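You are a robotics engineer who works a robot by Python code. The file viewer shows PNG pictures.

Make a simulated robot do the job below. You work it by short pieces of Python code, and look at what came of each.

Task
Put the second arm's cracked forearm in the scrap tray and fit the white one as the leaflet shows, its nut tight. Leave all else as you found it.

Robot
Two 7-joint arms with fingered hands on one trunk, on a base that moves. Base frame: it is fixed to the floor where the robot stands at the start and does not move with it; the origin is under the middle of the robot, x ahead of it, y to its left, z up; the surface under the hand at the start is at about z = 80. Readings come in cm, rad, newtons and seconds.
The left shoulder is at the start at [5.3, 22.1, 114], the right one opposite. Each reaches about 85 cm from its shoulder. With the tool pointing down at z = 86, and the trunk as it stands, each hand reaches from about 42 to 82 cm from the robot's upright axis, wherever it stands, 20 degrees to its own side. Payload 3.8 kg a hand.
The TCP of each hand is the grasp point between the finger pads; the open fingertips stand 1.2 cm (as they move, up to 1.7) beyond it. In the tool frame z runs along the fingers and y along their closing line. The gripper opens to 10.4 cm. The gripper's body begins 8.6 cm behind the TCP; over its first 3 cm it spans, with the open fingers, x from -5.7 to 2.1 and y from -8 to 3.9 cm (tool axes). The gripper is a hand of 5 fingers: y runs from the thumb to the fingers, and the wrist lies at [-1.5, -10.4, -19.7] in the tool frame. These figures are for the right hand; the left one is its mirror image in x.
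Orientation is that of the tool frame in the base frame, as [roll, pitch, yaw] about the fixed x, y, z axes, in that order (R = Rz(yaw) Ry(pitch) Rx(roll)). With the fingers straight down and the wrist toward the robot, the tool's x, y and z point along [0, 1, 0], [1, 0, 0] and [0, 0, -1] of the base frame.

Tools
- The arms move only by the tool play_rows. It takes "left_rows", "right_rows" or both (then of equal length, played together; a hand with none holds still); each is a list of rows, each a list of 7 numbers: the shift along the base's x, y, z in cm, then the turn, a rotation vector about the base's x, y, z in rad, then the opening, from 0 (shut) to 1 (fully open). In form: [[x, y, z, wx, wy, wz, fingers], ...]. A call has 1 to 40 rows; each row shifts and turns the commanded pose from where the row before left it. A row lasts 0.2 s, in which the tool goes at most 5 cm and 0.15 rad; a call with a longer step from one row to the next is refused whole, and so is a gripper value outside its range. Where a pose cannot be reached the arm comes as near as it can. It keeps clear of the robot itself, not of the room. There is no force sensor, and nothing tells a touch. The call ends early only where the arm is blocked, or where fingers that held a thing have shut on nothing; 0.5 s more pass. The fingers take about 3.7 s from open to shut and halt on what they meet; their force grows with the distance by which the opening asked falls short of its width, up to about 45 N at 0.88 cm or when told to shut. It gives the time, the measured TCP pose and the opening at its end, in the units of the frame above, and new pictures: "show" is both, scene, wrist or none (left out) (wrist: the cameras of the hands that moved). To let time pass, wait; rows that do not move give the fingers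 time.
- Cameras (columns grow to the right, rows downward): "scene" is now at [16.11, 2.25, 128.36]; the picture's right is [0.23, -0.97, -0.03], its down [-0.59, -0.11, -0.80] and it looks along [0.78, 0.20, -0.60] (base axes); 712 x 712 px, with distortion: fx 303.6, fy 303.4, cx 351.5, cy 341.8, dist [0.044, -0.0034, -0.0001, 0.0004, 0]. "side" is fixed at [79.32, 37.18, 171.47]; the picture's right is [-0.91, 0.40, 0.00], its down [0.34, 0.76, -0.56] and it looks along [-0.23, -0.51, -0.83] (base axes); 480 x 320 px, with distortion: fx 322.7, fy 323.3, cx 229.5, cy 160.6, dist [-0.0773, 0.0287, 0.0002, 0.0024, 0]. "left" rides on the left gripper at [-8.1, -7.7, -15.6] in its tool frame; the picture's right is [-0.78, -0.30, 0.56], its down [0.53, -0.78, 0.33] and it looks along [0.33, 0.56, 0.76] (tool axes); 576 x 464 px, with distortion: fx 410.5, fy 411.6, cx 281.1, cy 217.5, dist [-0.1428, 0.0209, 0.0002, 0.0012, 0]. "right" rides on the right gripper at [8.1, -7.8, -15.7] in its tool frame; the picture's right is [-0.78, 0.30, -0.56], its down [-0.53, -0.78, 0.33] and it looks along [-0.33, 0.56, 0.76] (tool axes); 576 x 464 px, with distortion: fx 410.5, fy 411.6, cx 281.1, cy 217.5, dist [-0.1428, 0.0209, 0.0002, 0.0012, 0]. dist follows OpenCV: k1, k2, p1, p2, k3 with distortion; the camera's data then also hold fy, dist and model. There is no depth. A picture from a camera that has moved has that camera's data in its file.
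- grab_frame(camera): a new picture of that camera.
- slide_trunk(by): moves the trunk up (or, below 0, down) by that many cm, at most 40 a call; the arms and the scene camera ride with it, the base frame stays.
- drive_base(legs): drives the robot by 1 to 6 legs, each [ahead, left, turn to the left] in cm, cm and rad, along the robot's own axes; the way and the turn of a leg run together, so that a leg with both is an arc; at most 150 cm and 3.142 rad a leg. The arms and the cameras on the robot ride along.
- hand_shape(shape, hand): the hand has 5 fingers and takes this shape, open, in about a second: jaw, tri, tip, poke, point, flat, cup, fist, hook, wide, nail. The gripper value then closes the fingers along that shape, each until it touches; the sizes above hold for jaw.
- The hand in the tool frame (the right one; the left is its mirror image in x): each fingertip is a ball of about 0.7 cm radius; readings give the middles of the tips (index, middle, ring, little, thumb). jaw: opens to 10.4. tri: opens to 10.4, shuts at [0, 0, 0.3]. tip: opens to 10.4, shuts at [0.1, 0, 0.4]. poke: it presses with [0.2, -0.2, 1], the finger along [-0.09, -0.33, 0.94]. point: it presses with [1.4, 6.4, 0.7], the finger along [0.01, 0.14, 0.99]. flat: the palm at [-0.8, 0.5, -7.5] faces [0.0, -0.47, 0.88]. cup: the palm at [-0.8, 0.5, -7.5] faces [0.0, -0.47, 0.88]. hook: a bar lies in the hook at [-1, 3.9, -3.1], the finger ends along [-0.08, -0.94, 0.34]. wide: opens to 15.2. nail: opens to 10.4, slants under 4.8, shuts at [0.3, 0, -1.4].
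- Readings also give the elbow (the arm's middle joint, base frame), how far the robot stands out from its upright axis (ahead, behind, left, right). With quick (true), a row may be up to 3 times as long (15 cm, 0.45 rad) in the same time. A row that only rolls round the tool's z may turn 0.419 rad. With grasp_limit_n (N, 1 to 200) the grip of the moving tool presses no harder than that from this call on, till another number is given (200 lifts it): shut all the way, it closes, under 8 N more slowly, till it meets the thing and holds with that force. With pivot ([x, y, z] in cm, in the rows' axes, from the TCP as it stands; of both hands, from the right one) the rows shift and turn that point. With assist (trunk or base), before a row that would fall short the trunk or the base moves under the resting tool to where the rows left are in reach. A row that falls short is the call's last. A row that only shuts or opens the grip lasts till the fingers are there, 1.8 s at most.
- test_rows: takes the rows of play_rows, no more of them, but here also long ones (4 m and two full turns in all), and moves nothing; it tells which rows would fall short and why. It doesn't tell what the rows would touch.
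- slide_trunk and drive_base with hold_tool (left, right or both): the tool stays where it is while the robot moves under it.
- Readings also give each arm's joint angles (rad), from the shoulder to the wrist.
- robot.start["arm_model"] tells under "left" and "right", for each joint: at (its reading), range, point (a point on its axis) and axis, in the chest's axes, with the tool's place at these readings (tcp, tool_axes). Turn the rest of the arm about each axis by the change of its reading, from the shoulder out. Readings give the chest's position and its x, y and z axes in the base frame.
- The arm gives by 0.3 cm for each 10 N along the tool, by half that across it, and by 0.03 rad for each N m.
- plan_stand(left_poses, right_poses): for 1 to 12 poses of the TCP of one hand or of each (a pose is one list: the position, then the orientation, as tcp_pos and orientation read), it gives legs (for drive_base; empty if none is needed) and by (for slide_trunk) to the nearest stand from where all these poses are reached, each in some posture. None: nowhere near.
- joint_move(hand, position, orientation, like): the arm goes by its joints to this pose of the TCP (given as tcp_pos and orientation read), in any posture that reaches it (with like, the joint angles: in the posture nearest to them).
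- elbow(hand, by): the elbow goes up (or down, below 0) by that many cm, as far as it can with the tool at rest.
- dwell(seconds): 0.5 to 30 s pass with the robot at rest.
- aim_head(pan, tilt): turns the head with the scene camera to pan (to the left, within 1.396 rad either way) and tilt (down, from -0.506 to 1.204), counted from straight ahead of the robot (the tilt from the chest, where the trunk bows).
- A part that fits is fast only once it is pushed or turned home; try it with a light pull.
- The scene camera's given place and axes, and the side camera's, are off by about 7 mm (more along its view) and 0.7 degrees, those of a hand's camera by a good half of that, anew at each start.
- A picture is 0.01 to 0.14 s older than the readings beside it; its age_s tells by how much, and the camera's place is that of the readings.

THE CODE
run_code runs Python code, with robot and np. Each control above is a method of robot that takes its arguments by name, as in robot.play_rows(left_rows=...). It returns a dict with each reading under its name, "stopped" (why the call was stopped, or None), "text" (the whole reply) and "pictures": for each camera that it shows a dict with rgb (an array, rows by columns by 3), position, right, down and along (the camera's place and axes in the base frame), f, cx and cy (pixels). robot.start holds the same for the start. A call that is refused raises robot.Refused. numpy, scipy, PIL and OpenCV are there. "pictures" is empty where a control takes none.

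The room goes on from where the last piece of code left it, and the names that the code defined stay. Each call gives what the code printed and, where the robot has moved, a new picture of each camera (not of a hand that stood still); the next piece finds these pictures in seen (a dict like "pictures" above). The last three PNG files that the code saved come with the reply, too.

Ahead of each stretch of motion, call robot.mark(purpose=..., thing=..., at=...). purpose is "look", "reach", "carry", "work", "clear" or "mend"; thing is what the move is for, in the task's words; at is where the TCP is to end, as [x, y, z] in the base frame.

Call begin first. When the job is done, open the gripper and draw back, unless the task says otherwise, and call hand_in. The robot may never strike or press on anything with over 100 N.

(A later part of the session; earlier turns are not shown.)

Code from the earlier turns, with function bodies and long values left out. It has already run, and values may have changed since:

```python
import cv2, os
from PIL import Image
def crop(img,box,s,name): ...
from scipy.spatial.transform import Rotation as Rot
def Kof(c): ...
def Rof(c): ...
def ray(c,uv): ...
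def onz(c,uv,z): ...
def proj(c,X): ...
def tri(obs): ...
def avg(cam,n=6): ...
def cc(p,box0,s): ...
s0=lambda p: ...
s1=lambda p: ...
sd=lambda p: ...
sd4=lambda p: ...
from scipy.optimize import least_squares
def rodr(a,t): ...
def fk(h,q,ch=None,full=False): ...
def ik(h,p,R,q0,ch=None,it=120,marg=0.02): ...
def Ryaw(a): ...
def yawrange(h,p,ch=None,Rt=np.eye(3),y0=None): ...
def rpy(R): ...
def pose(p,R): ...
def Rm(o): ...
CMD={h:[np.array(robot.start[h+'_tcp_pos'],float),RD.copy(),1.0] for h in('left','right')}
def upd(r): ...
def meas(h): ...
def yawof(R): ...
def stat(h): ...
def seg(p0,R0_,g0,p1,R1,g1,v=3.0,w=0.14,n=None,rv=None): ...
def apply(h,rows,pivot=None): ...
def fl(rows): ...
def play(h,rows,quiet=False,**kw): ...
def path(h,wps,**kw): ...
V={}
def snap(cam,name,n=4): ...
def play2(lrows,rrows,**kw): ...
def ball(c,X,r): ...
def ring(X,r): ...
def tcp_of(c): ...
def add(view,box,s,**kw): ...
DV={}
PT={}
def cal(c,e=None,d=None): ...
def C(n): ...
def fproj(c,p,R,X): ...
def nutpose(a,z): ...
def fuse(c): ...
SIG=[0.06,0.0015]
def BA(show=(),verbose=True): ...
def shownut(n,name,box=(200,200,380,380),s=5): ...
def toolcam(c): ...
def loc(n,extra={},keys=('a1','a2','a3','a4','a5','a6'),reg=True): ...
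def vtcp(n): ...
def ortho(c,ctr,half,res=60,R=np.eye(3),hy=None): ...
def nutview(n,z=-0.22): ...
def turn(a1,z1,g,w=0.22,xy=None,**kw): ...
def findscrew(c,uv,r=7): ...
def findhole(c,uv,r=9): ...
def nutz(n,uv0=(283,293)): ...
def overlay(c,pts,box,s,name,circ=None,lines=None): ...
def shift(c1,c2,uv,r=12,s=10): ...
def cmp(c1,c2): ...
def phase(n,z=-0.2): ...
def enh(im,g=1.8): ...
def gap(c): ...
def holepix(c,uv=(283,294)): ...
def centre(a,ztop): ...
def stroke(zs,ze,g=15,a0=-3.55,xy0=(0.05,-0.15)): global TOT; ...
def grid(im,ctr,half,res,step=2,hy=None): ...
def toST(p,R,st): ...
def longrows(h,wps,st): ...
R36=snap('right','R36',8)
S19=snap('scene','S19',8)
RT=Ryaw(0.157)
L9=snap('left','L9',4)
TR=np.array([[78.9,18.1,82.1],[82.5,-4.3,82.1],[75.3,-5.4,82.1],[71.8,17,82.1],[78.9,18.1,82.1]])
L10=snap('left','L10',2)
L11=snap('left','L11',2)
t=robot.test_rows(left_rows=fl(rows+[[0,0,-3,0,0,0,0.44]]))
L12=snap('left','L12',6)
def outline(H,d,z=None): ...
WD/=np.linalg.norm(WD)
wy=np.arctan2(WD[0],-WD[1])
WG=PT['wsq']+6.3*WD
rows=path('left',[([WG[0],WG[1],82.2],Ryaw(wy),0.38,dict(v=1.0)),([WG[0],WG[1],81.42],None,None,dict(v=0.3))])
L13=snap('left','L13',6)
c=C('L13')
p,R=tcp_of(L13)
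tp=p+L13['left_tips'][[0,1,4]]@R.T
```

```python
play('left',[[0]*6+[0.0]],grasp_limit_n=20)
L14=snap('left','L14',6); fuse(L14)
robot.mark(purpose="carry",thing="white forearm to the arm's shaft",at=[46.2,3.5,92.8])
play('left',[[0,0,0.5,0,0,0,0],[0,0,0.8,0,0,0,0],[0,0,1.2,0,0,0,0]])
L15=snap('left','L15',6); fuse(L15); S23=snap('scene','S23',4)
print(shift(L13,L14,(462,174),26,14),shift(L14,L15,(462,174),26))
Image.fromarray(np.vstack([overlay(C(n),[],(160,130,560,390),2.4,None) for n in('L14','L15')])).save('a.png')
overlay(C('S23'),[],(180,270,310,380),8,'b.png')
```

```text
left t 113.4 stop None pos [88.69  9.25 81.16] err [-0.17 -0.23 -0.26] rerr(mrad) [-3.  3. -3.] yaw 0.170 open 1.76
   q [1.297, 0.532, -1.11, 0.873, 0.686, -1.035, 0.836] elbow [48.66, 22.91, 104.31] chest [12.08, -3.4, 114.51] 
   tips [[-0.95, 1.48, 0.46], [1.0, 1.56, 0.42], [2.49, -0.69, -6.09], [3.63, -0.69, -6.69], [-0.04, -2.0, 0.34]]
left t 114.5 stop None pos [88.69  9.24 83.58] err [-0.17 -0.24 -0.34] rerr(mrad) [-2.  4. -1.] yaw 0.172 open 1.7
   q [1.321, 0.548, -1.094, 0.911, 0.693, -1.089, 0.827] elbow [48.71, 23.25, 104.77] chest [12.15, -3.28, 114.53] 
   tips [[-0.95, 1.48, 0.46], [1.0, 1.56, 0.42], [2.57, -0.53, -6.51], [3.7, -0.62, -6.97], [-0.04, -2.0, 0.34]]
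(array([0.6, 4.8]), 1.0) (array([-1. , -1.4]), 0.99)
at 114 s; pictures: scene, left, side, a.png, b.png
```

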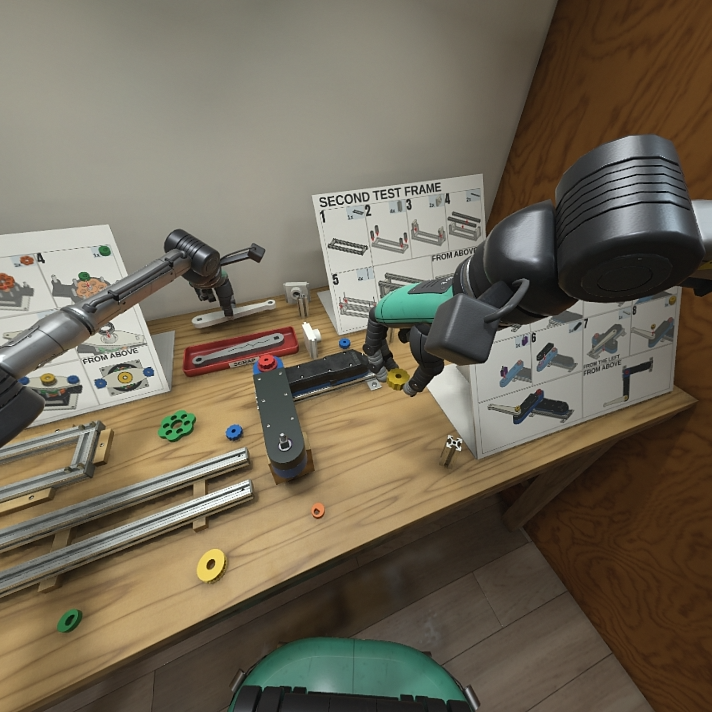

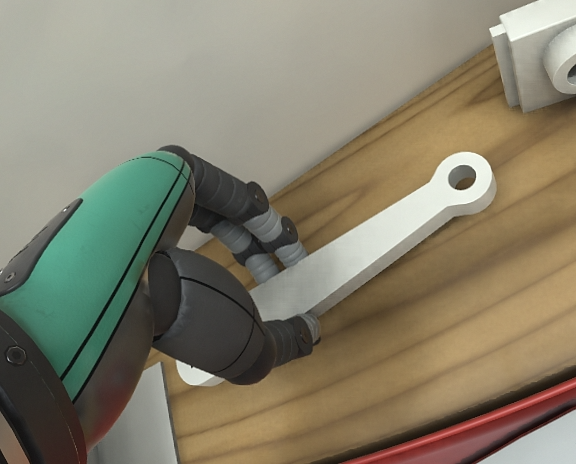

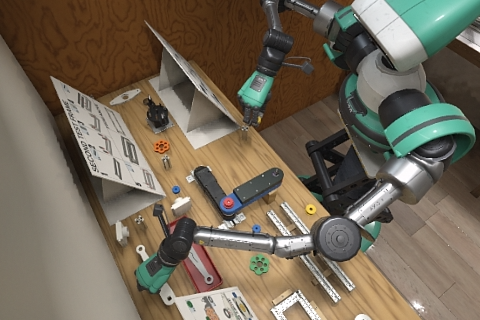

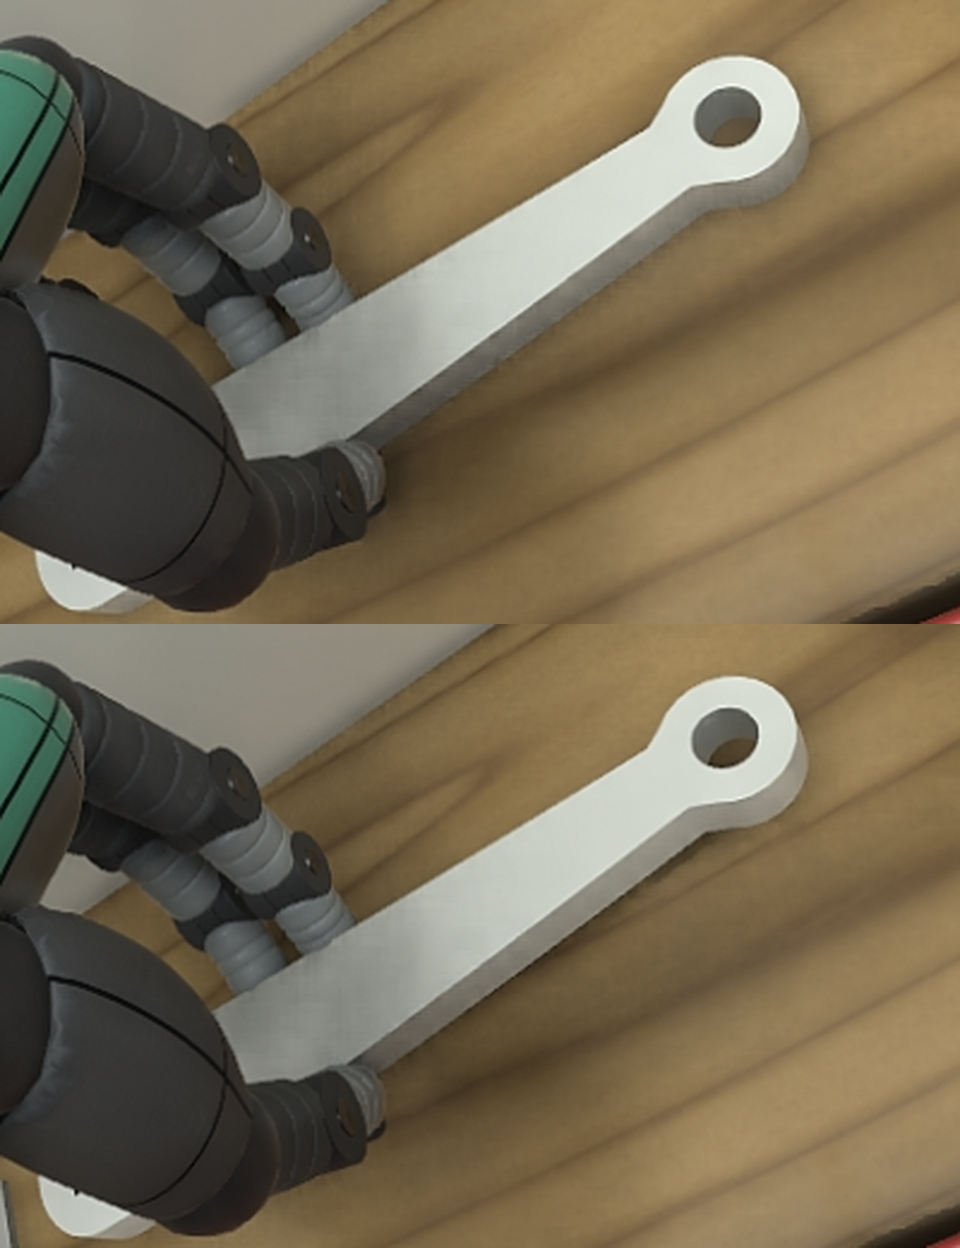

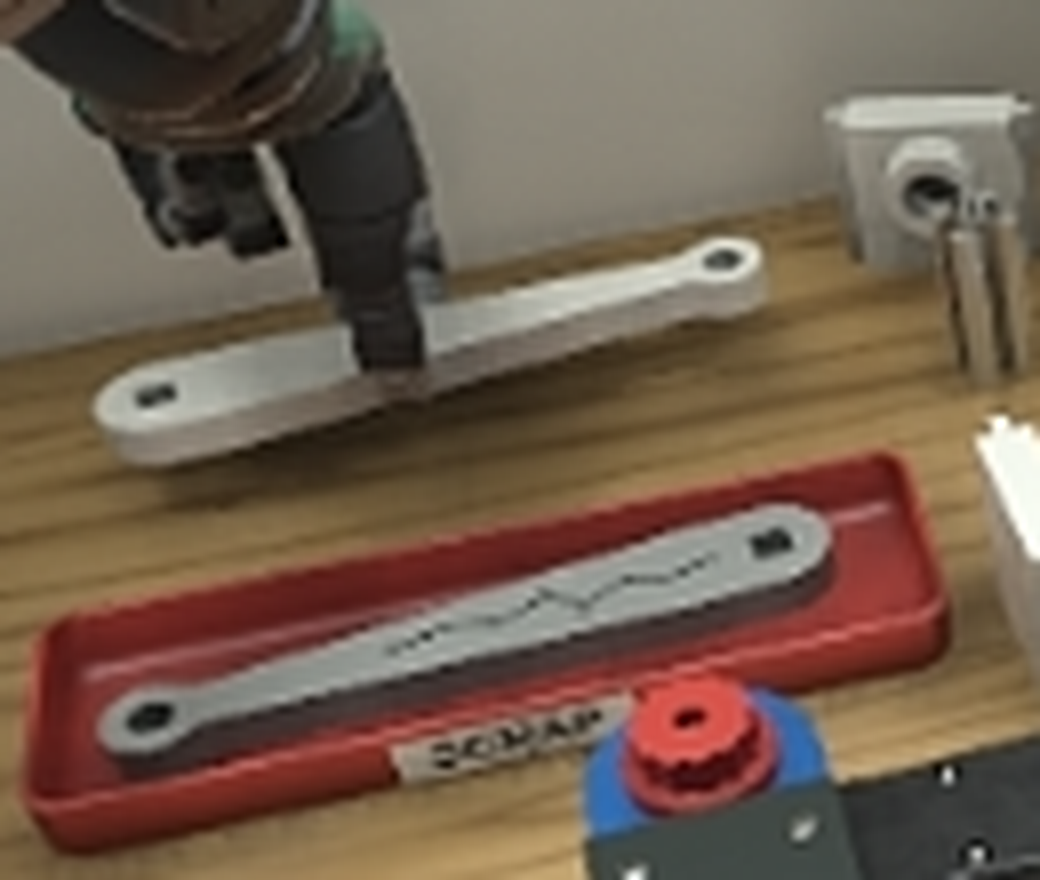

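```python
CMD['left'][0]=tcp_of(L15)[0]+[0.03,0.03,0.1]
a_end=0.15-np.pi
wps=[([86.5,8.6,89],None,None),([78,6.8,96],None,None),([70,5.5,99],Ryaw(-0.1),None)]
rows=path('left',wps,v=4.0)
st=apply('left',rows); p0=st[0]; N=20
ps=[p0+(np.array([46.1,3.65,98.2])-p0)*f+[0,0,1.0*np.sin(np.pi*f)] for f in np.linspace(0,1,N+1)]
rows+=[[*(ps[i+1]-ps[i]),0,0,(a_end+0.1)/N,0] for i in range(N)]+[[0,0,-0.9,0,0,0,0]]*2
t=robot.test_rows(left_rows=fl(rows+[[0,0,-3.8,0,0,0,0]])); print(len(rows),t['text']); assert 'every row' in t['text']
play('left',rows)
L16=snap('left','L16',8); fuse(L16); S24=snap('scene','S24',8); R38=snap('right','R38',8); fuse(R38); print(tcp_of(L16)[0]); print(shift(L15,L16,(462,174),26), holepix(R38))
overlay(C('L16'),[],(160,130,560,420),3.2,'a.png')
overlay(C('S24'),[PT[k] for k in('stud2','d1','d2','d3','d4','d5','d6','yel','blue')],(100,370,340,540),5.5,'b.png')
overlay(C('R38'),[PT[k] for k in('stud2','d1','d2','d3','d4','d5','d6','yel','blue')],(0,0,260,220),5,'c.png')
```

```text
30 every row is in reach
left fingertips at the last pose, as now bent (base frame): [[44.4, 4.3, 92.1], [44.7, 2.5, 92.1], [46.9, 1.3, 99.0], [47.2, 0.1, 99.5], [48.0, 4.0, 92.2]]
left t 120.9 stop None pos [45.97  3.59 96.24] err [-0.13 -0.06 -0.16] rerr(mrad) [ 5.  1. -1.] yaw -2.993 open 1.71
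   q [1.314, 0.916, -1.054, 2.042, 2.107, -1.868, -1.499] elbow [45.09, 33.15, 107.59] chest [12.12, -3.29, 114.56] 
   tips [[-0.81, 1.38, 0.36], [0.89, 1.53, 0.39], [2.49, -0.44, -6.51], [3.7, -0.62, -6.97], [0.08, -2.02, 0.33]]
[45.87  3.58 96.28]
(array([0.4, 2.8]), 0.9) (array([283.91, 293.28]), array([11.1, 14. ]))
at 121 s; pictures: scene, left, side, a.png, b.png, c.png
```

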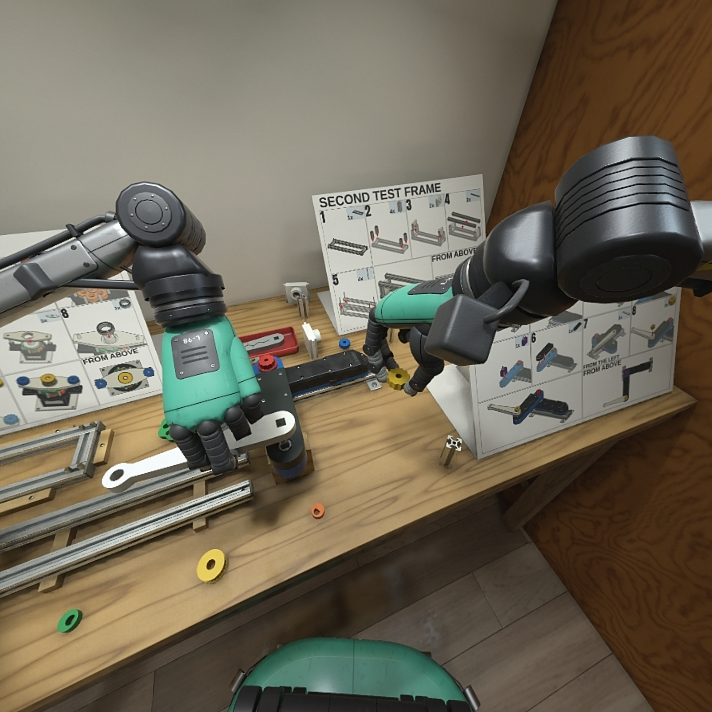

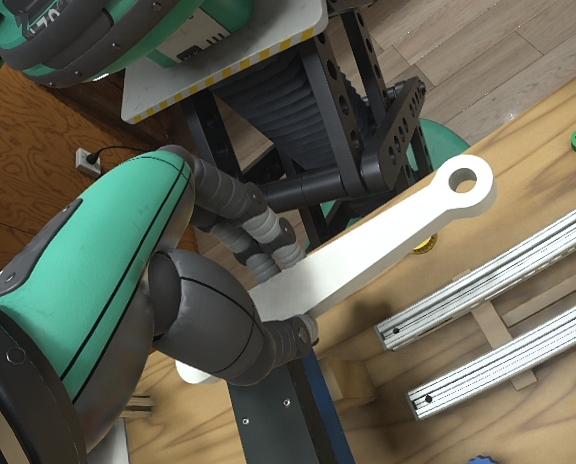

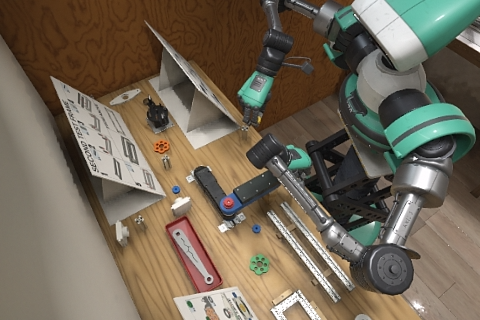

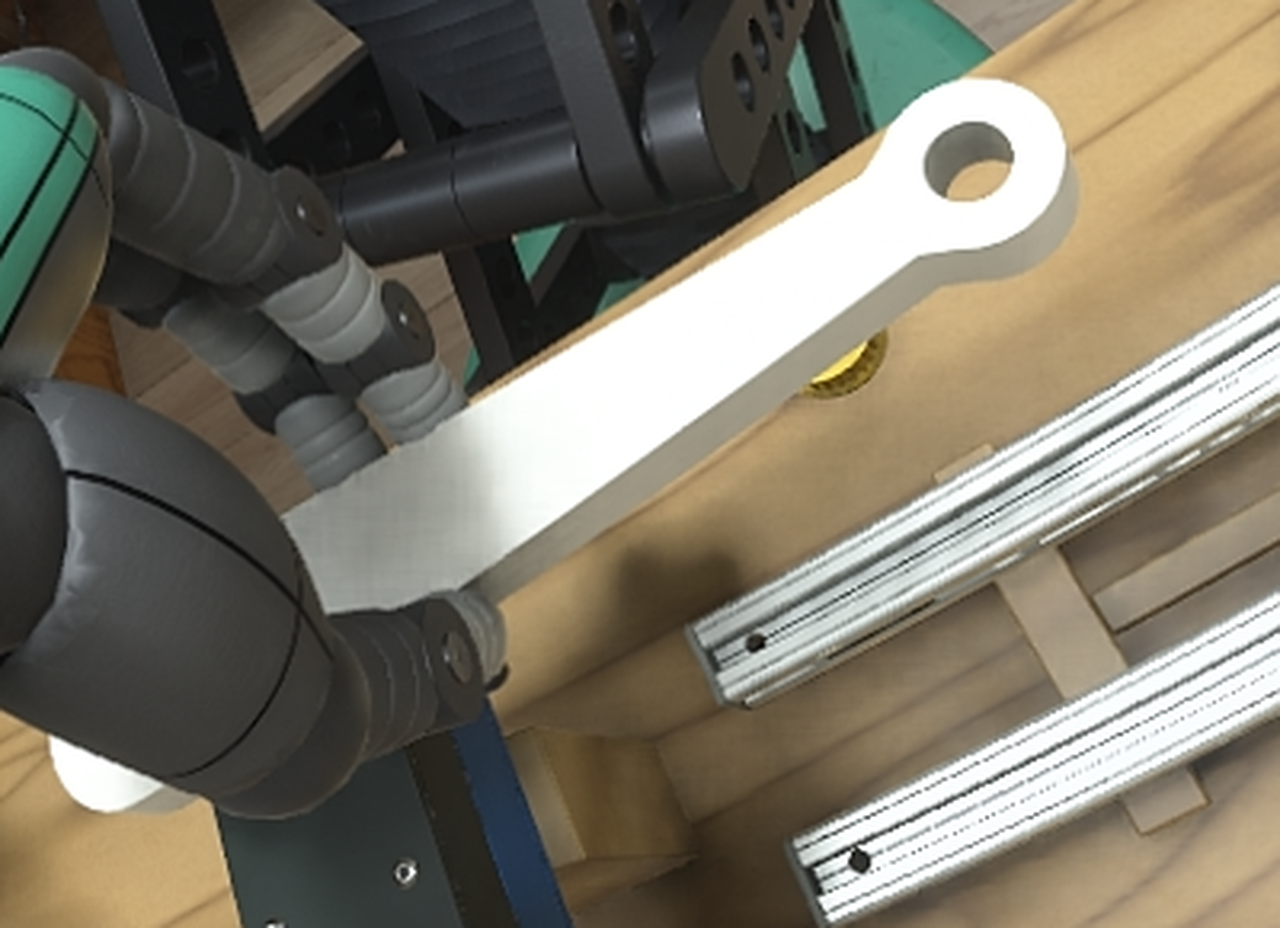

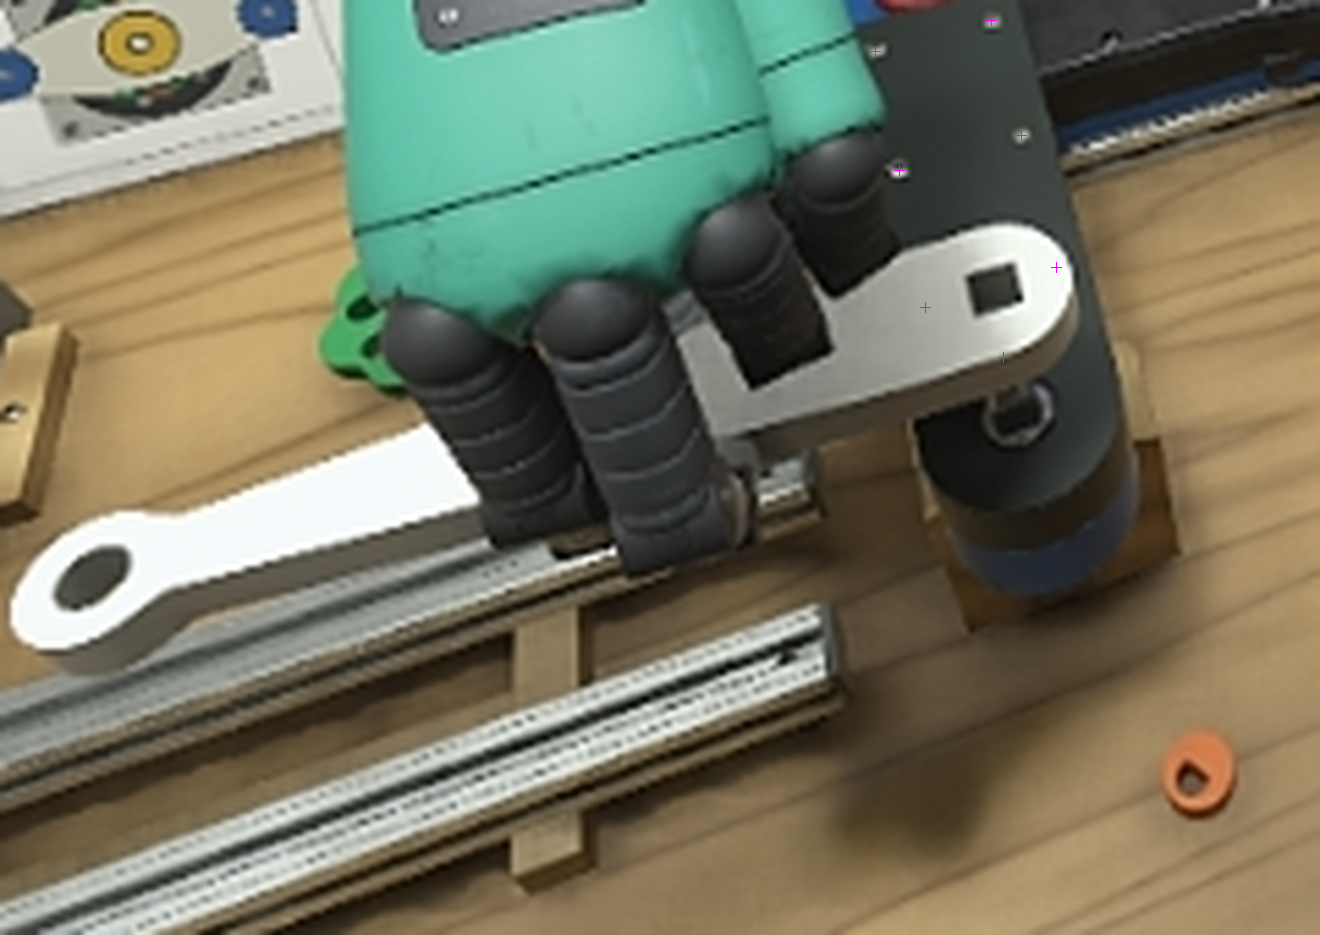

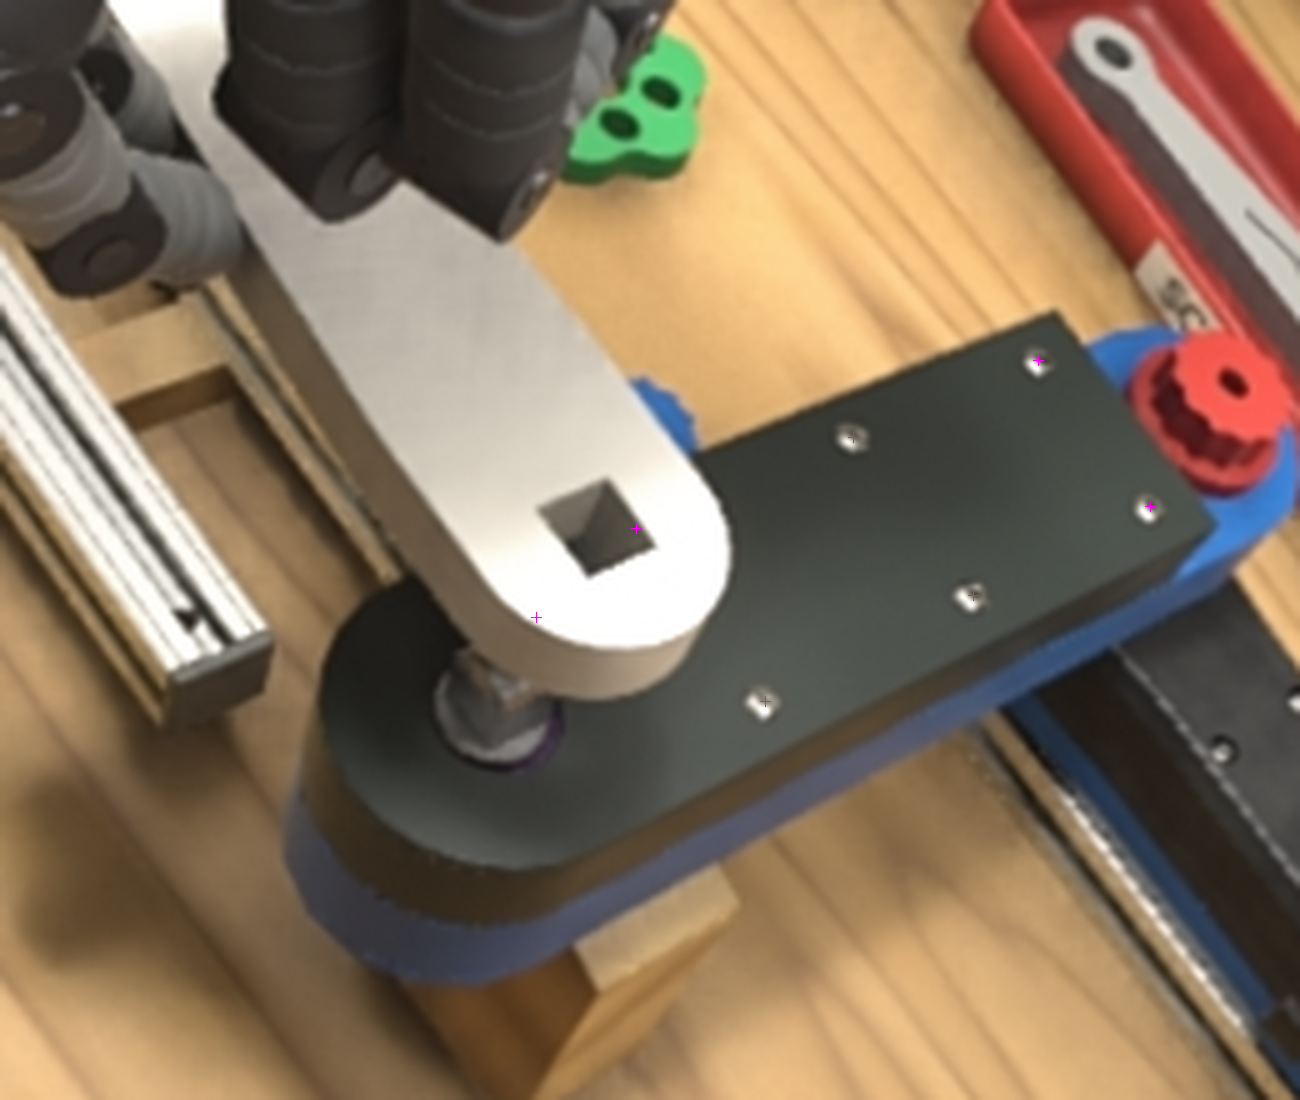

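```python
SH=np.array([16.0,1.6,0.7,1.2,0.6,0.53,1.2])
def contour(sh):
    L,R0_,w1,R1_,r,s,T=sh; P_=[];N=[];G=[]
    for a in np.linspace(np.pi/2,1.5*np.pi,24): P_.append([R0_*np.cos(a),R0_*np.sin(a),0]);N.append([np.cos(a),np.sin(a),0])
    for sg in(-1,1):
        for x in np.linspace(0.4,14.4,36): P_.append([x,sg*(R0_+(w1-R0_)*x/L),0]);N.append([0.056,sg,0])
    for a in np.linspace(-2.2,2.2,22): P_.append([L+R1_*np.cos(a),R1_*np.sin(a),0]);N.append([np.cos(a),np.sin(a),0])
    n=len(P_); G=[0]*n
    P_+=[[p[0],p[1],-T] for p in P_[:n]]; N+=N[:n]; G+=[1]*n
    for a in np.linspace(0,2*np.pi,20,endpoint=False): P_.append([L+r*np.cos(a),r*np.sin(a),0]);N.append([-np.cos(a),-np.sin(a),0]);G.append(2)
    for d in((1,0),(0,1),(-1,0),(0,-1)):
        for t in np.linspace(-0.3,0.3,5): P_.append([s*d[0]-t*d[1],s*d[1]+t*d[0],0]);N.append([-d[0],-d[1],0]);G.append(3)
    return np.array(P_,float),np.array(N,float),np.array(G)
def PR(x): return np.array(x[:3]),Rot.from_euler('xyz',x[3:6]).as_matrix()
def edges(c,x,sh,rng=3.0,dark=95):
    P_,N,G=contour(sh); t,R=PR(x); X=t+P_@R.T; Nw=N@R.T; Rc=Rof(c)
    vis=(G!=1)|(np.einsum('ij,ij->i',Nw,(c['position']-X)/np.linalg.norm(c['position']-X,axis=1,keepdims=True))>0.2)
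    uv=fproj(c,c['position'],Rc,X); tg=fproj(c,c['position'],Rc,X+0.01*np.cross(R[:,2],Nw))-uv; nn=np.c_[tg[:,1],-tg[:,0]]; nn/=np.linalg.norm(nn,axis=1,keepdims=True)
    nn*=np.sign(np.einsum('ij,ij->i',nn,fproj(c,c['position'],Rc,X+0.01*Nw)-uv))[:,None]
    im=c['rgb'].astype(np.float32); H,W=im.shape[:2]; out=[]; ss=np.arange(-rng-1,rng+1.01,0.1)
    n=(G==0).sum()
    for i in np.where(vis)[0]:
        if not(6<uv[i,0]<W-6 and 6<uv[i,1]<H-6) or (X[i]-c['position'])@c['along']<0.6*np.linalg.norm(X[i]-c['position']): continue
        j=i-n if G[i]==1 else i
        ok=True
        for dd in(rng+0.5,):
            q=uv[j]-nn[j]*dd; col=im[int(np.clip(round(q[1]),0,H-1)),int(np.clip(round(q[0]),0,W-1))]
            if col.min()<dark+25 or col[0]-col[2]>35: ok=False
        if not ok: continue
        q=(uv[i]+np.outer(ss,nn[i])).astype(np.float32); pr=cv2.remap(im,q[None,:,0],q[None,:,1],cv2.INTER_CUBIC)[0]
        if G[i]==1 and (pr[-1].max()<60 and False): continue
        d=pr[10:]-pr[:-10]; g=np.linalg.norm(d,axis=1) if G[i]==1 else np.maximum(-d[:,2]*0.7-d[:,1]*0.3,0)
        k=np.argmax(g)
        if g[k]<8 or k<3 or k>len(g)-4: continue
        w=np.clip(g[max(0,k-10):k+11]-0.5*g[k],0,None); kk=(w*np.arange(max(0,k-10),max(0,k-10)+len(w))).sum()/w.sum()
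        out.append((i,uv[i]+nn[i]*(ss[0]+0.5+0.1*kk),nn[i]))
    return out
def fitpose(cams,x0,sh,free_shape=False,rngs=(5,3,2,1.5),prior=None,dark=95):
    x=np.array(x0,float); sh=np.array(sh,float); sh0=sh.copy(); b=np.zeros(len(cams)); dd=np.zeros(3*len(cams))
    for rng in rngs:
        E=[edges(c,x,sh,rng,dark) for c in cams]
        E=[(np.array([e[0] for e in Ek]),np.array([e[1] for e in Ek]),np.array([e[2] for e in Ek])) for Ek in E]; Rs=[Rof(c) for c in cams]
        def f(v):
            t,R=PR(v[:6]); s_=v[6+len(cams):] if free_shape else sh; P_,N,G=contour(s_); o=[]
            for k,c in enumerate(cams):
                if len(E[k][0])==0: continue
                uv=fproj(c,c['position'],Rs[k],t+P_[E[k][0]]@R.T); o.append((np.einsum('ij,ij->i',E[k][1]-uv,E[k][2])-v[6+k]*(G[E[k][0]]!=1))/0.3)
            o.append(v[6:6+len(cams)]/0.1)
            if free_shape: o.append((s_-sh0)/0.1)
            if prior is not None: o.append((v[:6]-prior[0])/prior[1])
            return np.concatenate(o)
        s=least_squares(f,np.r_[x,b,sh if free_shape else []],loss='cauchy',f_scale=1.5 if rng<3 else 4); x=s.x[:6]; b=s.x[6:6+len(cams)]
        if free_shape: sh=s.x[6+len(cams):]
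    print('n',[len(e[0]) for e in E],'med',np.median(np.abs(s.fun))*0.3,'bloom',b,'pos',x[:3],'rpy deg',np.degrees(x[3:]))
    return x,sh,E
def drawfit(c,x,sh,box,s,E=None):
    P_,N,G=contour(sh); t,R=PR(x); im=overlay(c,[],box,s,None); uv=(proj(c,t+P_@R.T)+0.5-box[:2])*s
    for u,g in zip(uv,G):
        if np.abs(u).max()<5000: cv2.circle(im,(int(u[0]),int(u[1])),1,(255,0,0) if g!=1 else (0,0,255),-1)
    if E is not None:
        for u in (E[1]+0.5-box[:2])*s: cv2.circle(im,(int(u[0]),int(u[1])),3,(0,200,0),1)
    return im
x0=np.r_[PT['wsq'],0,0,wy-np.pi/2]
x,SH1,E=fitpose([C('L13')],x0,SH,True,prior=(x0,np.array([.15,.15,.03,.002,.002,.01])),dark=70); print(SH1)
x,SH2,E=fitpose([C('L14')],x0,SH,True,prior=(x0,np.array([.3,.15,.03,.2,.01,.03])),rngs=(7,5,3,2,1.5),dark=70); print(SH2)
def locp(n,extra={},keys=('d1','d2','d3','d4','d5','d6'),r=7):
    fuse(V[n]); c=C(n); ob=dict(extra)
    for k in keys:
        q=findscrew(c,proj(c,PT[k]),r)
        if q is not None: q=findscrew(c,q,r)
        if q is not None and np.linalg.norm(q-proj(c,PT[k]))<5: ob[k]=q
    X=np.array([PT[k] for k in ob]); U=np.array(list(ob.values()))
    f=lambda d:np.r_[(proj(cal(V[n],d=d),X)-U).ravel()/0.35,d[:3]/SIG[0],d[3:]/SIG[1]]
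    s=least_squares(f,np.zeros(6),loss='soft_l1',f_scale=2); DV[n]=s.x
    print(n,list(ob),'d',s.x[:3],s.x[3:]*1000,'res %.2f'%(np.abs(s.fun[:-6]).max()*0.35))
locp('R38',keys=('d1','d2','d3','d4','d6')); locp('L16',keys=('d3','d4'))
locp('S24',{k:proj(C('S19'),PT[k])+shift(S19,S24,proj(C('S19'),PT[k]),r,5)[0] for k,r in(('yel',12),('blue',7),('d2',4),('d4',4),('d3',3),('tab',5))},keys=())
x0=np.array([47.1,-2.75,96.4,0,0,np.pi/2+0.15])
XW,_,E=fitpose([C('L16'),C('S24'),C('R38')],x0,SH)
for n in('L16','S24','R38'): fitpose([C(n)],XW,SH,rngs=(3,2,1.5),prior=(XW,np.array([.05,.05,.05,.3,.02,.02])))
Image.fromarray(drawfit(C('L16'),XW,SH,np.array((160,130,560,420)),3.2,E[0])).save('a.png')
Image.fromarray(drawfit(C('S24'),XW,SH,np.array((95,390,315,510)),6,E[1])).save('b.png')
Image.fromarray(drawfit(C('R38'),XW,SH,np.array((20,0,200,180)),5,E[2])).save('c.png')
```

```text
n [127] med 0.06254854336936877 bloom [-0.01] pos [87.89 15.49 81.3 ] rpy deg [ -0.     0.02 -80.06]
[15.96  1.75  0.63  1.22  0.59  0.53  1.25]
n [133] med 0.14001069278652511 bloom [0.02] pos [87.29 15.52 81.31] rpy deg [  0.07   0.33 -78.71]
[16.05  1.67  0.65  1.21  0.59  0.53  0.01]
R38 ['d2', 'd4', 'd6'] d [0.02 0.01 0.04] [ 0.39 -1.07  0.1 ] res 0.35
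Traceback (most recent call last):
  File "code53", line 77, in <module>
    locp('R38',keys=('d1','d2','d3','d4','d6')); locp('L16',keys=('d3','d4'))
                                                 ~~~~^^^^^^^^^^^^^^^^^^^^^^^^
  File "code53", line 75, in locp
    s=least_squares(f,np.zeros(6),loss='soft_l1',f_scale=2); DV[n]=s.x
  File "code53", line 74, in <lambda>
    f=lambda d:np.r_[(proj(cal(V[n],d=d),X)-U).ravel()/0.35,d[:3]/SIG[0],d[3:]/SIG[1]]
                      ~~~~^^^^^^^^^^^^^^^^^
  File "code3", line 19, in proj
    uv=cv2.projectPoints(Xc,np.zeros(3),np.zeros(3),Kof(c),np.array(c['dist'],float))[0].reshape(-1,2)
       ^^^^^^^^^^^^^^^^^^^^^^^^^^^^^^^^^^^^^^^^^^^^^^^^^^^^^^^^^^^^^^^^^^^^^^^^^^^^^^^^^^^^^^^^^
AttributeError: 'NoneType' object has no attribute 'reshape'
at 121 s; pictures: none, as the robot has not moved
```

```python
SH=np.array([16.0,1.7,0.65,1.2,0.6,0.53,1.2])
print([(k,proj(C('L16'),PT[k])) for k in('d3','d4','d5','d6')])
k1=min(('d3','d4','d5','d6'),key=lambda k:np.linalg.norm(proj(C('L16'),PT[k])-[286,402])); k2=min(('d3','d4','d5','d6'),key=lambda k:np.linalg.norm(proj(C('L16'),PT[k])-[245,421]))
locp('L16',{k1:findscrew(L16,(286,402)),k2:findscrew(L16,(245,421))},keys=())
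def relS(n,keys=(('yel',12),('blue',7),('d2',4),('d4',4),('d3',3),('tab',5))):
    ob={}
    for k,r in keys:
        uv=proj(C('S19'),PT[k]); s,m=shift(S19,V[n],uv,r,5)
        if m>0.8: ob[k]=uv+s
    locp(n,ob,keys=())
def relR(n,keys=(('d1',5),('d2',5),('d3',5),('d4',5),('d6',5),('red',10),('b2',5),('b4',5))):
    ob={}
    for k,r in keys:
        uv=proj(C('R36'),PT[k]); s,m=shift(R36,V[n],uv,r,8)
        if m>0.85: ob[k]=uv+s
    locp(n,ob,keys=())
relS('S24'); relR('R38')
x0=np.array([47.1,-2.75,96.4,0,0,np.pi/2+0.15])
XW,SH3,E=fitpose([C('L16'),C('S24'),C('R38')],x0,SH,True,rngs=(7,5,3,2,1.5)); print(SH3)
for n in('L16','S24','R38'): fitpose([C(n)],XW,SH3,rngs=(3,2,1.5),prior=(XW,np.array([.05,.05,.05,.3,.02,.02])))
Image.fromarray(drawfit(C('L16'),XW,SH3,np.array((160,130,560,420)),3.2,E[0])).save('a.png')
Image.fromarray(drawfit(C('S24'),XW,SH3,np.array((95,390,315,510)),6,E[1])).save('b.png')
Image.fromarray(drawfit(C('R38'),XW,SH3,np.array((20,0,200,180)),5,E[2])).save('c.png')
```

```text
[('d3', array([310.3 , 481.89])), ('d4', array([265.35, 497.67])), ('d5', array([285.99, 404.98])), ('d6', array([245.09, 423.55]))]
L16 ['d5', 'd6'] d [ 0.11 -0.04  0.01] [-0.49 -1.1   0.83] res 0.13
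S24 ['yel', 'blue', 'd2', 'd4', 'd3', 'tab'] d [-0.01 -0.    0.01] [-0.38 -0.14  0.43] res 0.25
R38 ['d1', 'd2', 'd3', 'd4', 'd6', 'red', 'b2', 'b4'] d [ 0.04 -0.   -0.01] [ 0.44 -0.51  0.24] res 0.33
n [125, 167, 97] med 0.26171969954773044 bloom [-0.07  0.03  0.26] pos [47.25 -2.93 96.26] rpy deg [-0.04 -0.89 99.32]
[16.12  1.63  0.69  1.22  0.57  0.54  1.28]
n [125] med 0.19940047781615125 bloom [-0.04] pos [47.22 -2.93 96.24] rpy deg [-0.11 -0.9  99.24]
n [167] med 0.1504524285714336 bloom [0.01] pos [47.27 -2.93 96.26] rpy deg [-0.92 -0.61 99.15]
n [98] med 0.21599270155255892 bloom [0.17] pos [47.27 -2.93 96.24] rpy deg [ 0.27 -1.32 99.94]
at 121 s; pictures: a.png, b.png, c.png
```

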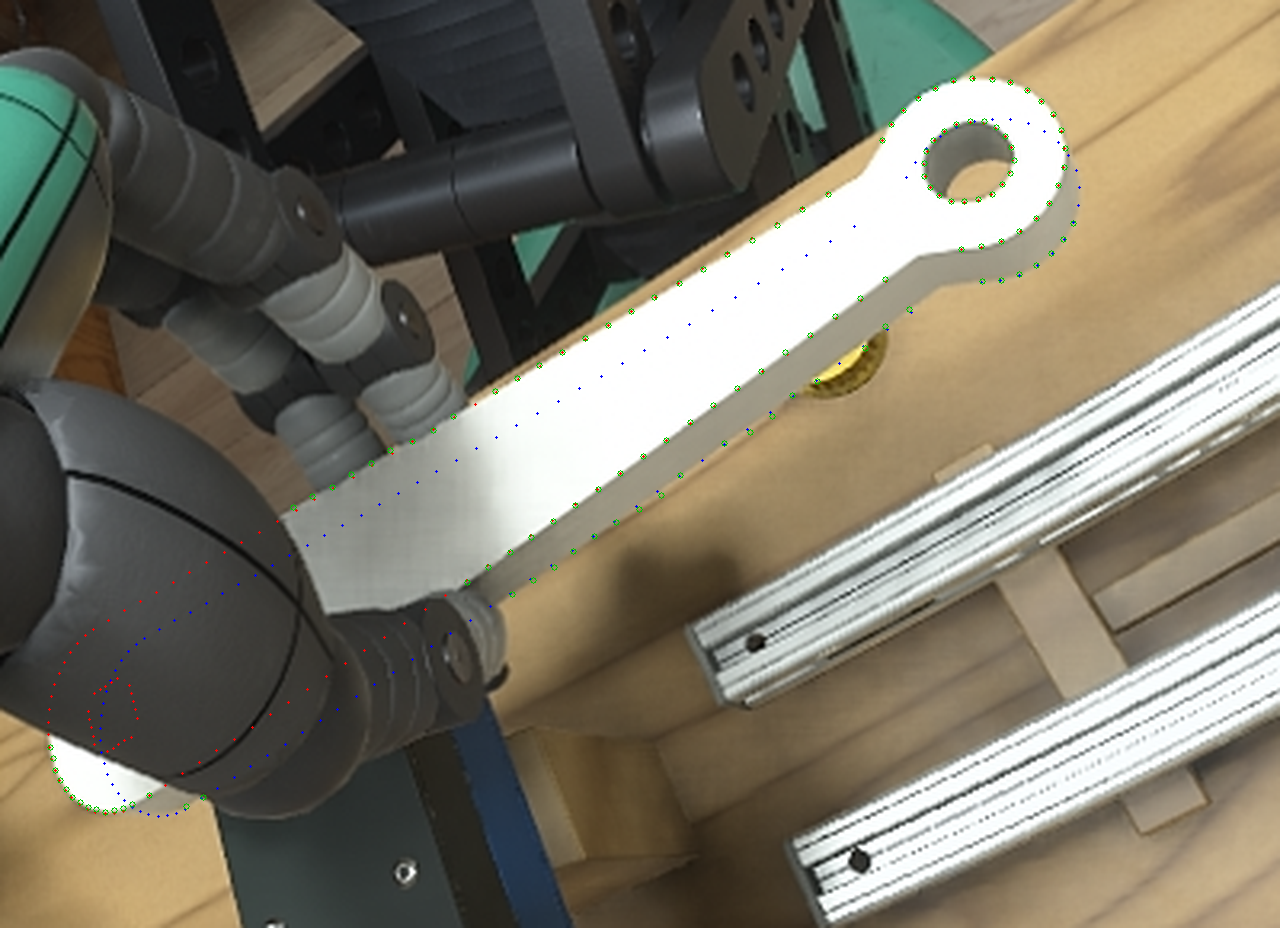

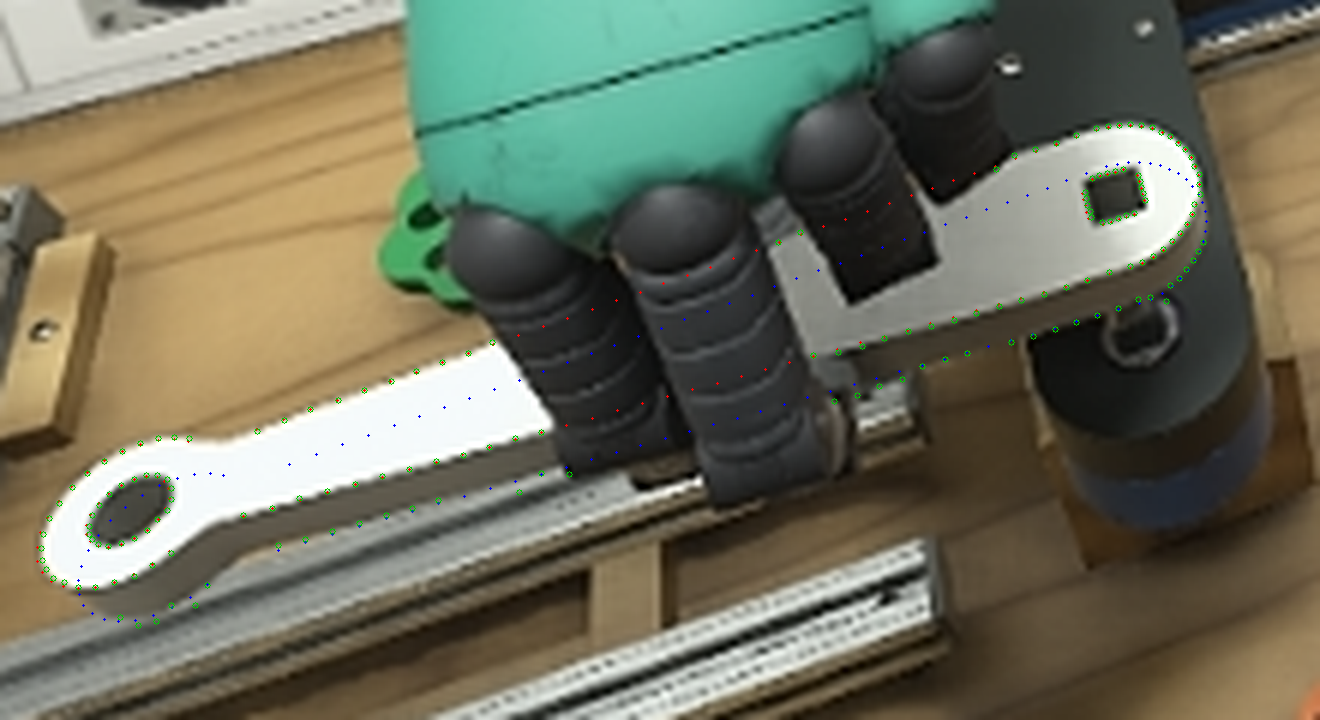

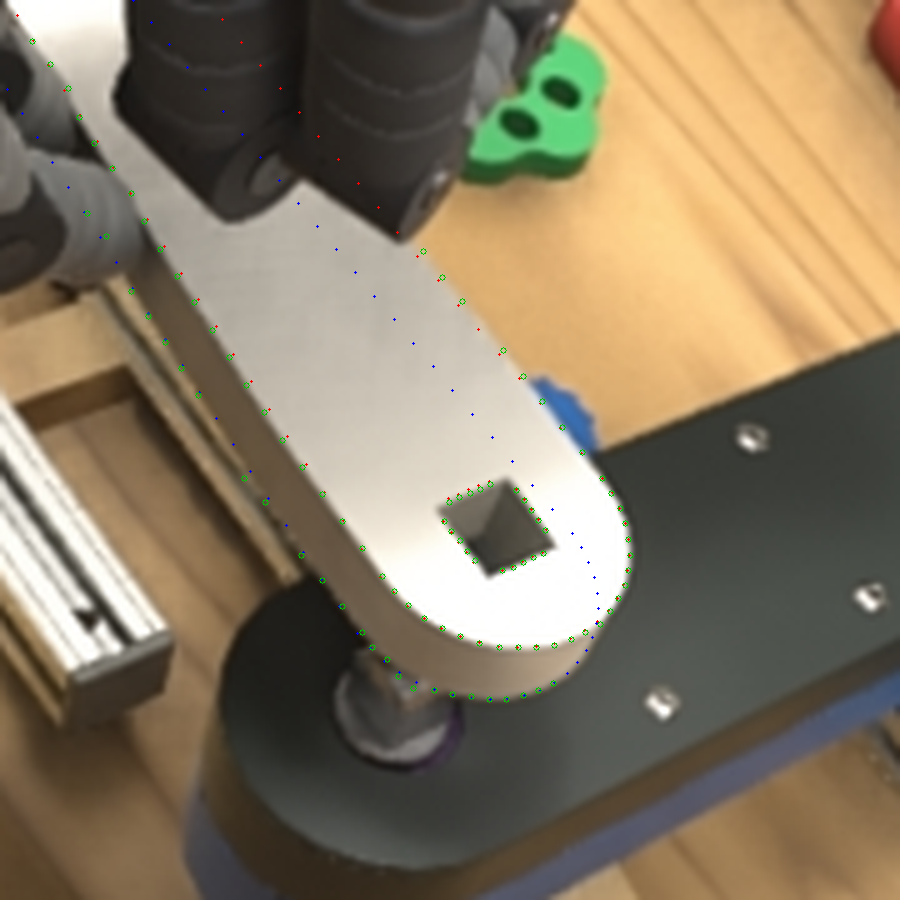

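```python
print(PT['stud2'],PT['d5'],PT['d6'])
def shaft(cx,cy,yaw,zs=91.5,zt=92.55,ztop=93.92):
    Rz=rodr([0,0,1],yaw); L_=[]
    for s,z in((0.5,zs),(0.5,zt-0.12),(0.38,zt)):
        L_.append([np.array([cx,cy,z])+Rz@[a*s,b*s,0] for a,b in((1,1),(1,-1),(-1,-1),(-1,1),(1,1))])
    L_+=[ring([cx,cy,ztop],0.22),ring([cx,cy,zs],0.8)]
    return L_
SC=PT['stud2'].copy()
locp('R35'); DV['S18']=np.zeros(6); locp('S18',r=4)
def around(n,X,h): u=proj(C(n),X); return tuple(int(v) for v in(u[0]-h,u[1]-h,u[0]+h,u[1]+h))
ims=[]
for n,h,s in(('R36',25,12),('S19',15,20),('S18',12,25)):
    b=around(n,SC-[0,0,1.3],h); b=(b[0],b[1],b[0]+2*h,b[1]+2*h)
    ims.append(np.vstack([enh(overlay(C(n),[],b,s,None),1.3),overlay(C(n),[],b,s,None,lines=shaft(SC[0],SC[1],0.15,ztop=SC[2]))]))
Image.fromarray(np.hstack(ims)).resize((1500,1000)).save('a.png')
```

```text
[47.08 -2.77 93.94] [50.38 -0.68 91.49] [50.84 -3.85 91.49]
R35 ['d2', 'd3', 'd4', 'd5', 'd6'] d [0.01 0.01 0.05] [ 0.16 -1.4   0.33] res 0.52
S18 ['d3', 'd4', 'd5'] d [ 0.01 -0.    0.01] [-0.01 -0.25 -0.01] res 0.12
at 121 s; pictures: a.png
```

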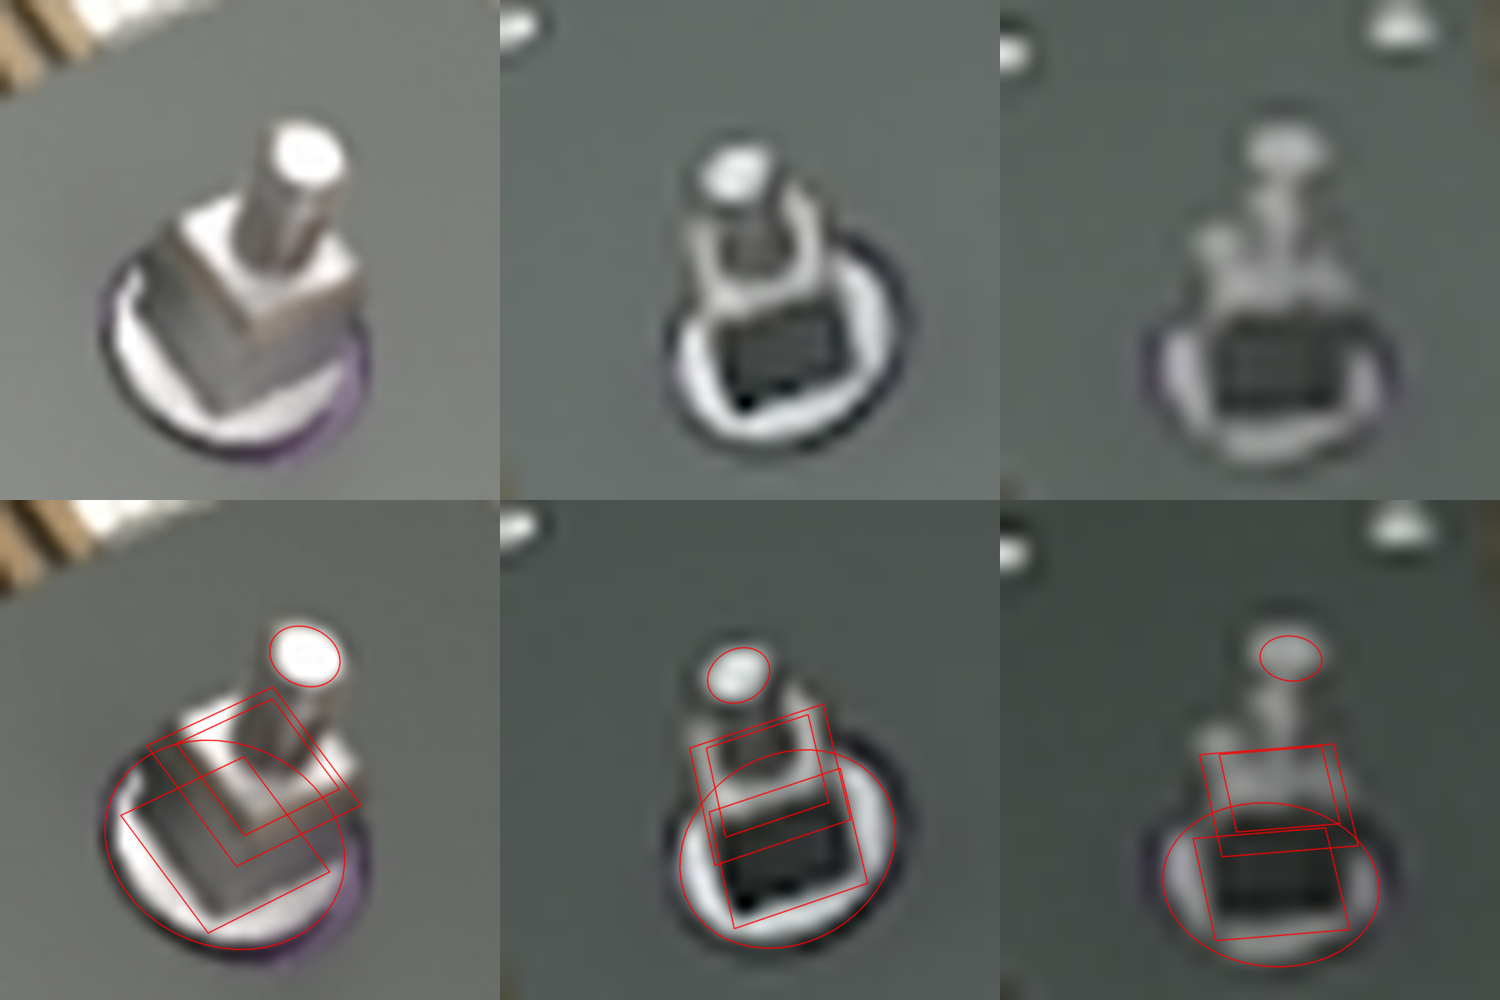

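```python
SC=np.array([47.11,-2.77,93.94]); SHF=np.array([16.08,1.66,0.68,1.21,0.58,0.535,1.25])
def part_to(xw,tcp,target,yaw=np.pi/2+0.15,n=3,pitch=0.0):
    t,R=PR(xw); Rt=Rot.from_euler('xyz',[0,pitch,yaw]).as_matrix(); dR=Rt@R.T
    new=np.array(target)+dR@(tcp-t); dp=new-tcp; rv=Rot.from_matrix(dR).as_rotvec()
    print('move',dp,np.degrees(rv)); return [[*(dp/n),*(rv/n),0]]*n
J=[0]
def look(guess,png=True):
    J[0]+=1; a,b,c=['%s_w%d'%(k,J[0]) for k in 'LSR']
    snap('left',a,4);snap('scene',b,6);snap('right',c,4); fuse(V[a]); fuse(V[c]); relS(b); relR(c)
    x,_,E=fitpose([C(b),C(c)],guess,SHF,rngs=(5,4,3,2,1.5))
    try: print('in hand',shift(L16,V[a],(462,180),26))
    except Exception as e: print(e)
    Image.fromarray(np.hstack([drawfit(C(c),x,SHF,np.array((50,60,170,190)),7),overlay(C(b),[],(250,405,315,470),14,None)])).save('a.png')
    Image.fromarray(drawfit(C(b),x,SHF,np.array((95,400,315,520)),6)).save('b.png')
    return x,tcp_of(V[a])[0]
robot.mark(purpose="carry",thing="white forearm onto the arm's shaft",at=[45.9,3.75,92.7])
tcpL=vtcp('L16')[0]
play('left',part_to(XW,tcpL,[SC[0],SC[1],95.45]))
XW,tcpL=look(np.array([SC[0],SC[1],95.45,0,0,np.pi/2+0.15]))
```

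```text
move [-0.06  0.17 -0.91] [-0.88 -0.09 -0.73]
left t 121.7 stop None pos [45.95  3.85 95.25] err [-0.09  0.03 -0.24] rerr(mrad) [ 5. -4.  1.] yaw -3.004 open 1.71
   q [1.292, 0.934, -1.054, 2.054, 2.087, -1.852, -1.532] elbow [44.75, 33.9, 107.11] chest [12.13, -3.29, 114.56] 
   tips [[-0.81, 1.38, 0.36], [0.89, 1.53, 0.39], [2.49, -0.44, -6.51], [3.7, -0.62, -6.97], [0.08, -2.02, 0.33]]
S_w1 ['yel', 'blue', 'd2', 'd4', 'd3', 'tab'] d [-0. -0.  0.] [-0.39 -0.14  0.28] res 0.25
R_w1 ['d1', 'd2', 'd3', 'd4', 'd6', 'red', 'b4'] d [ 0.03 -0.   -0.  ] [ 0.23 -0.67  0.51] res 0.32
n [159, 101] med 0.2403801765626602 bloom [0.04 0.14] pos [47.16 -2.74 95.47] rpy deg [ 0.26  0.26 98.69]
in hand (array([0., 0.]), 0.97)
at 122 s; pictures: scene, left, side, a.png, b.png
```

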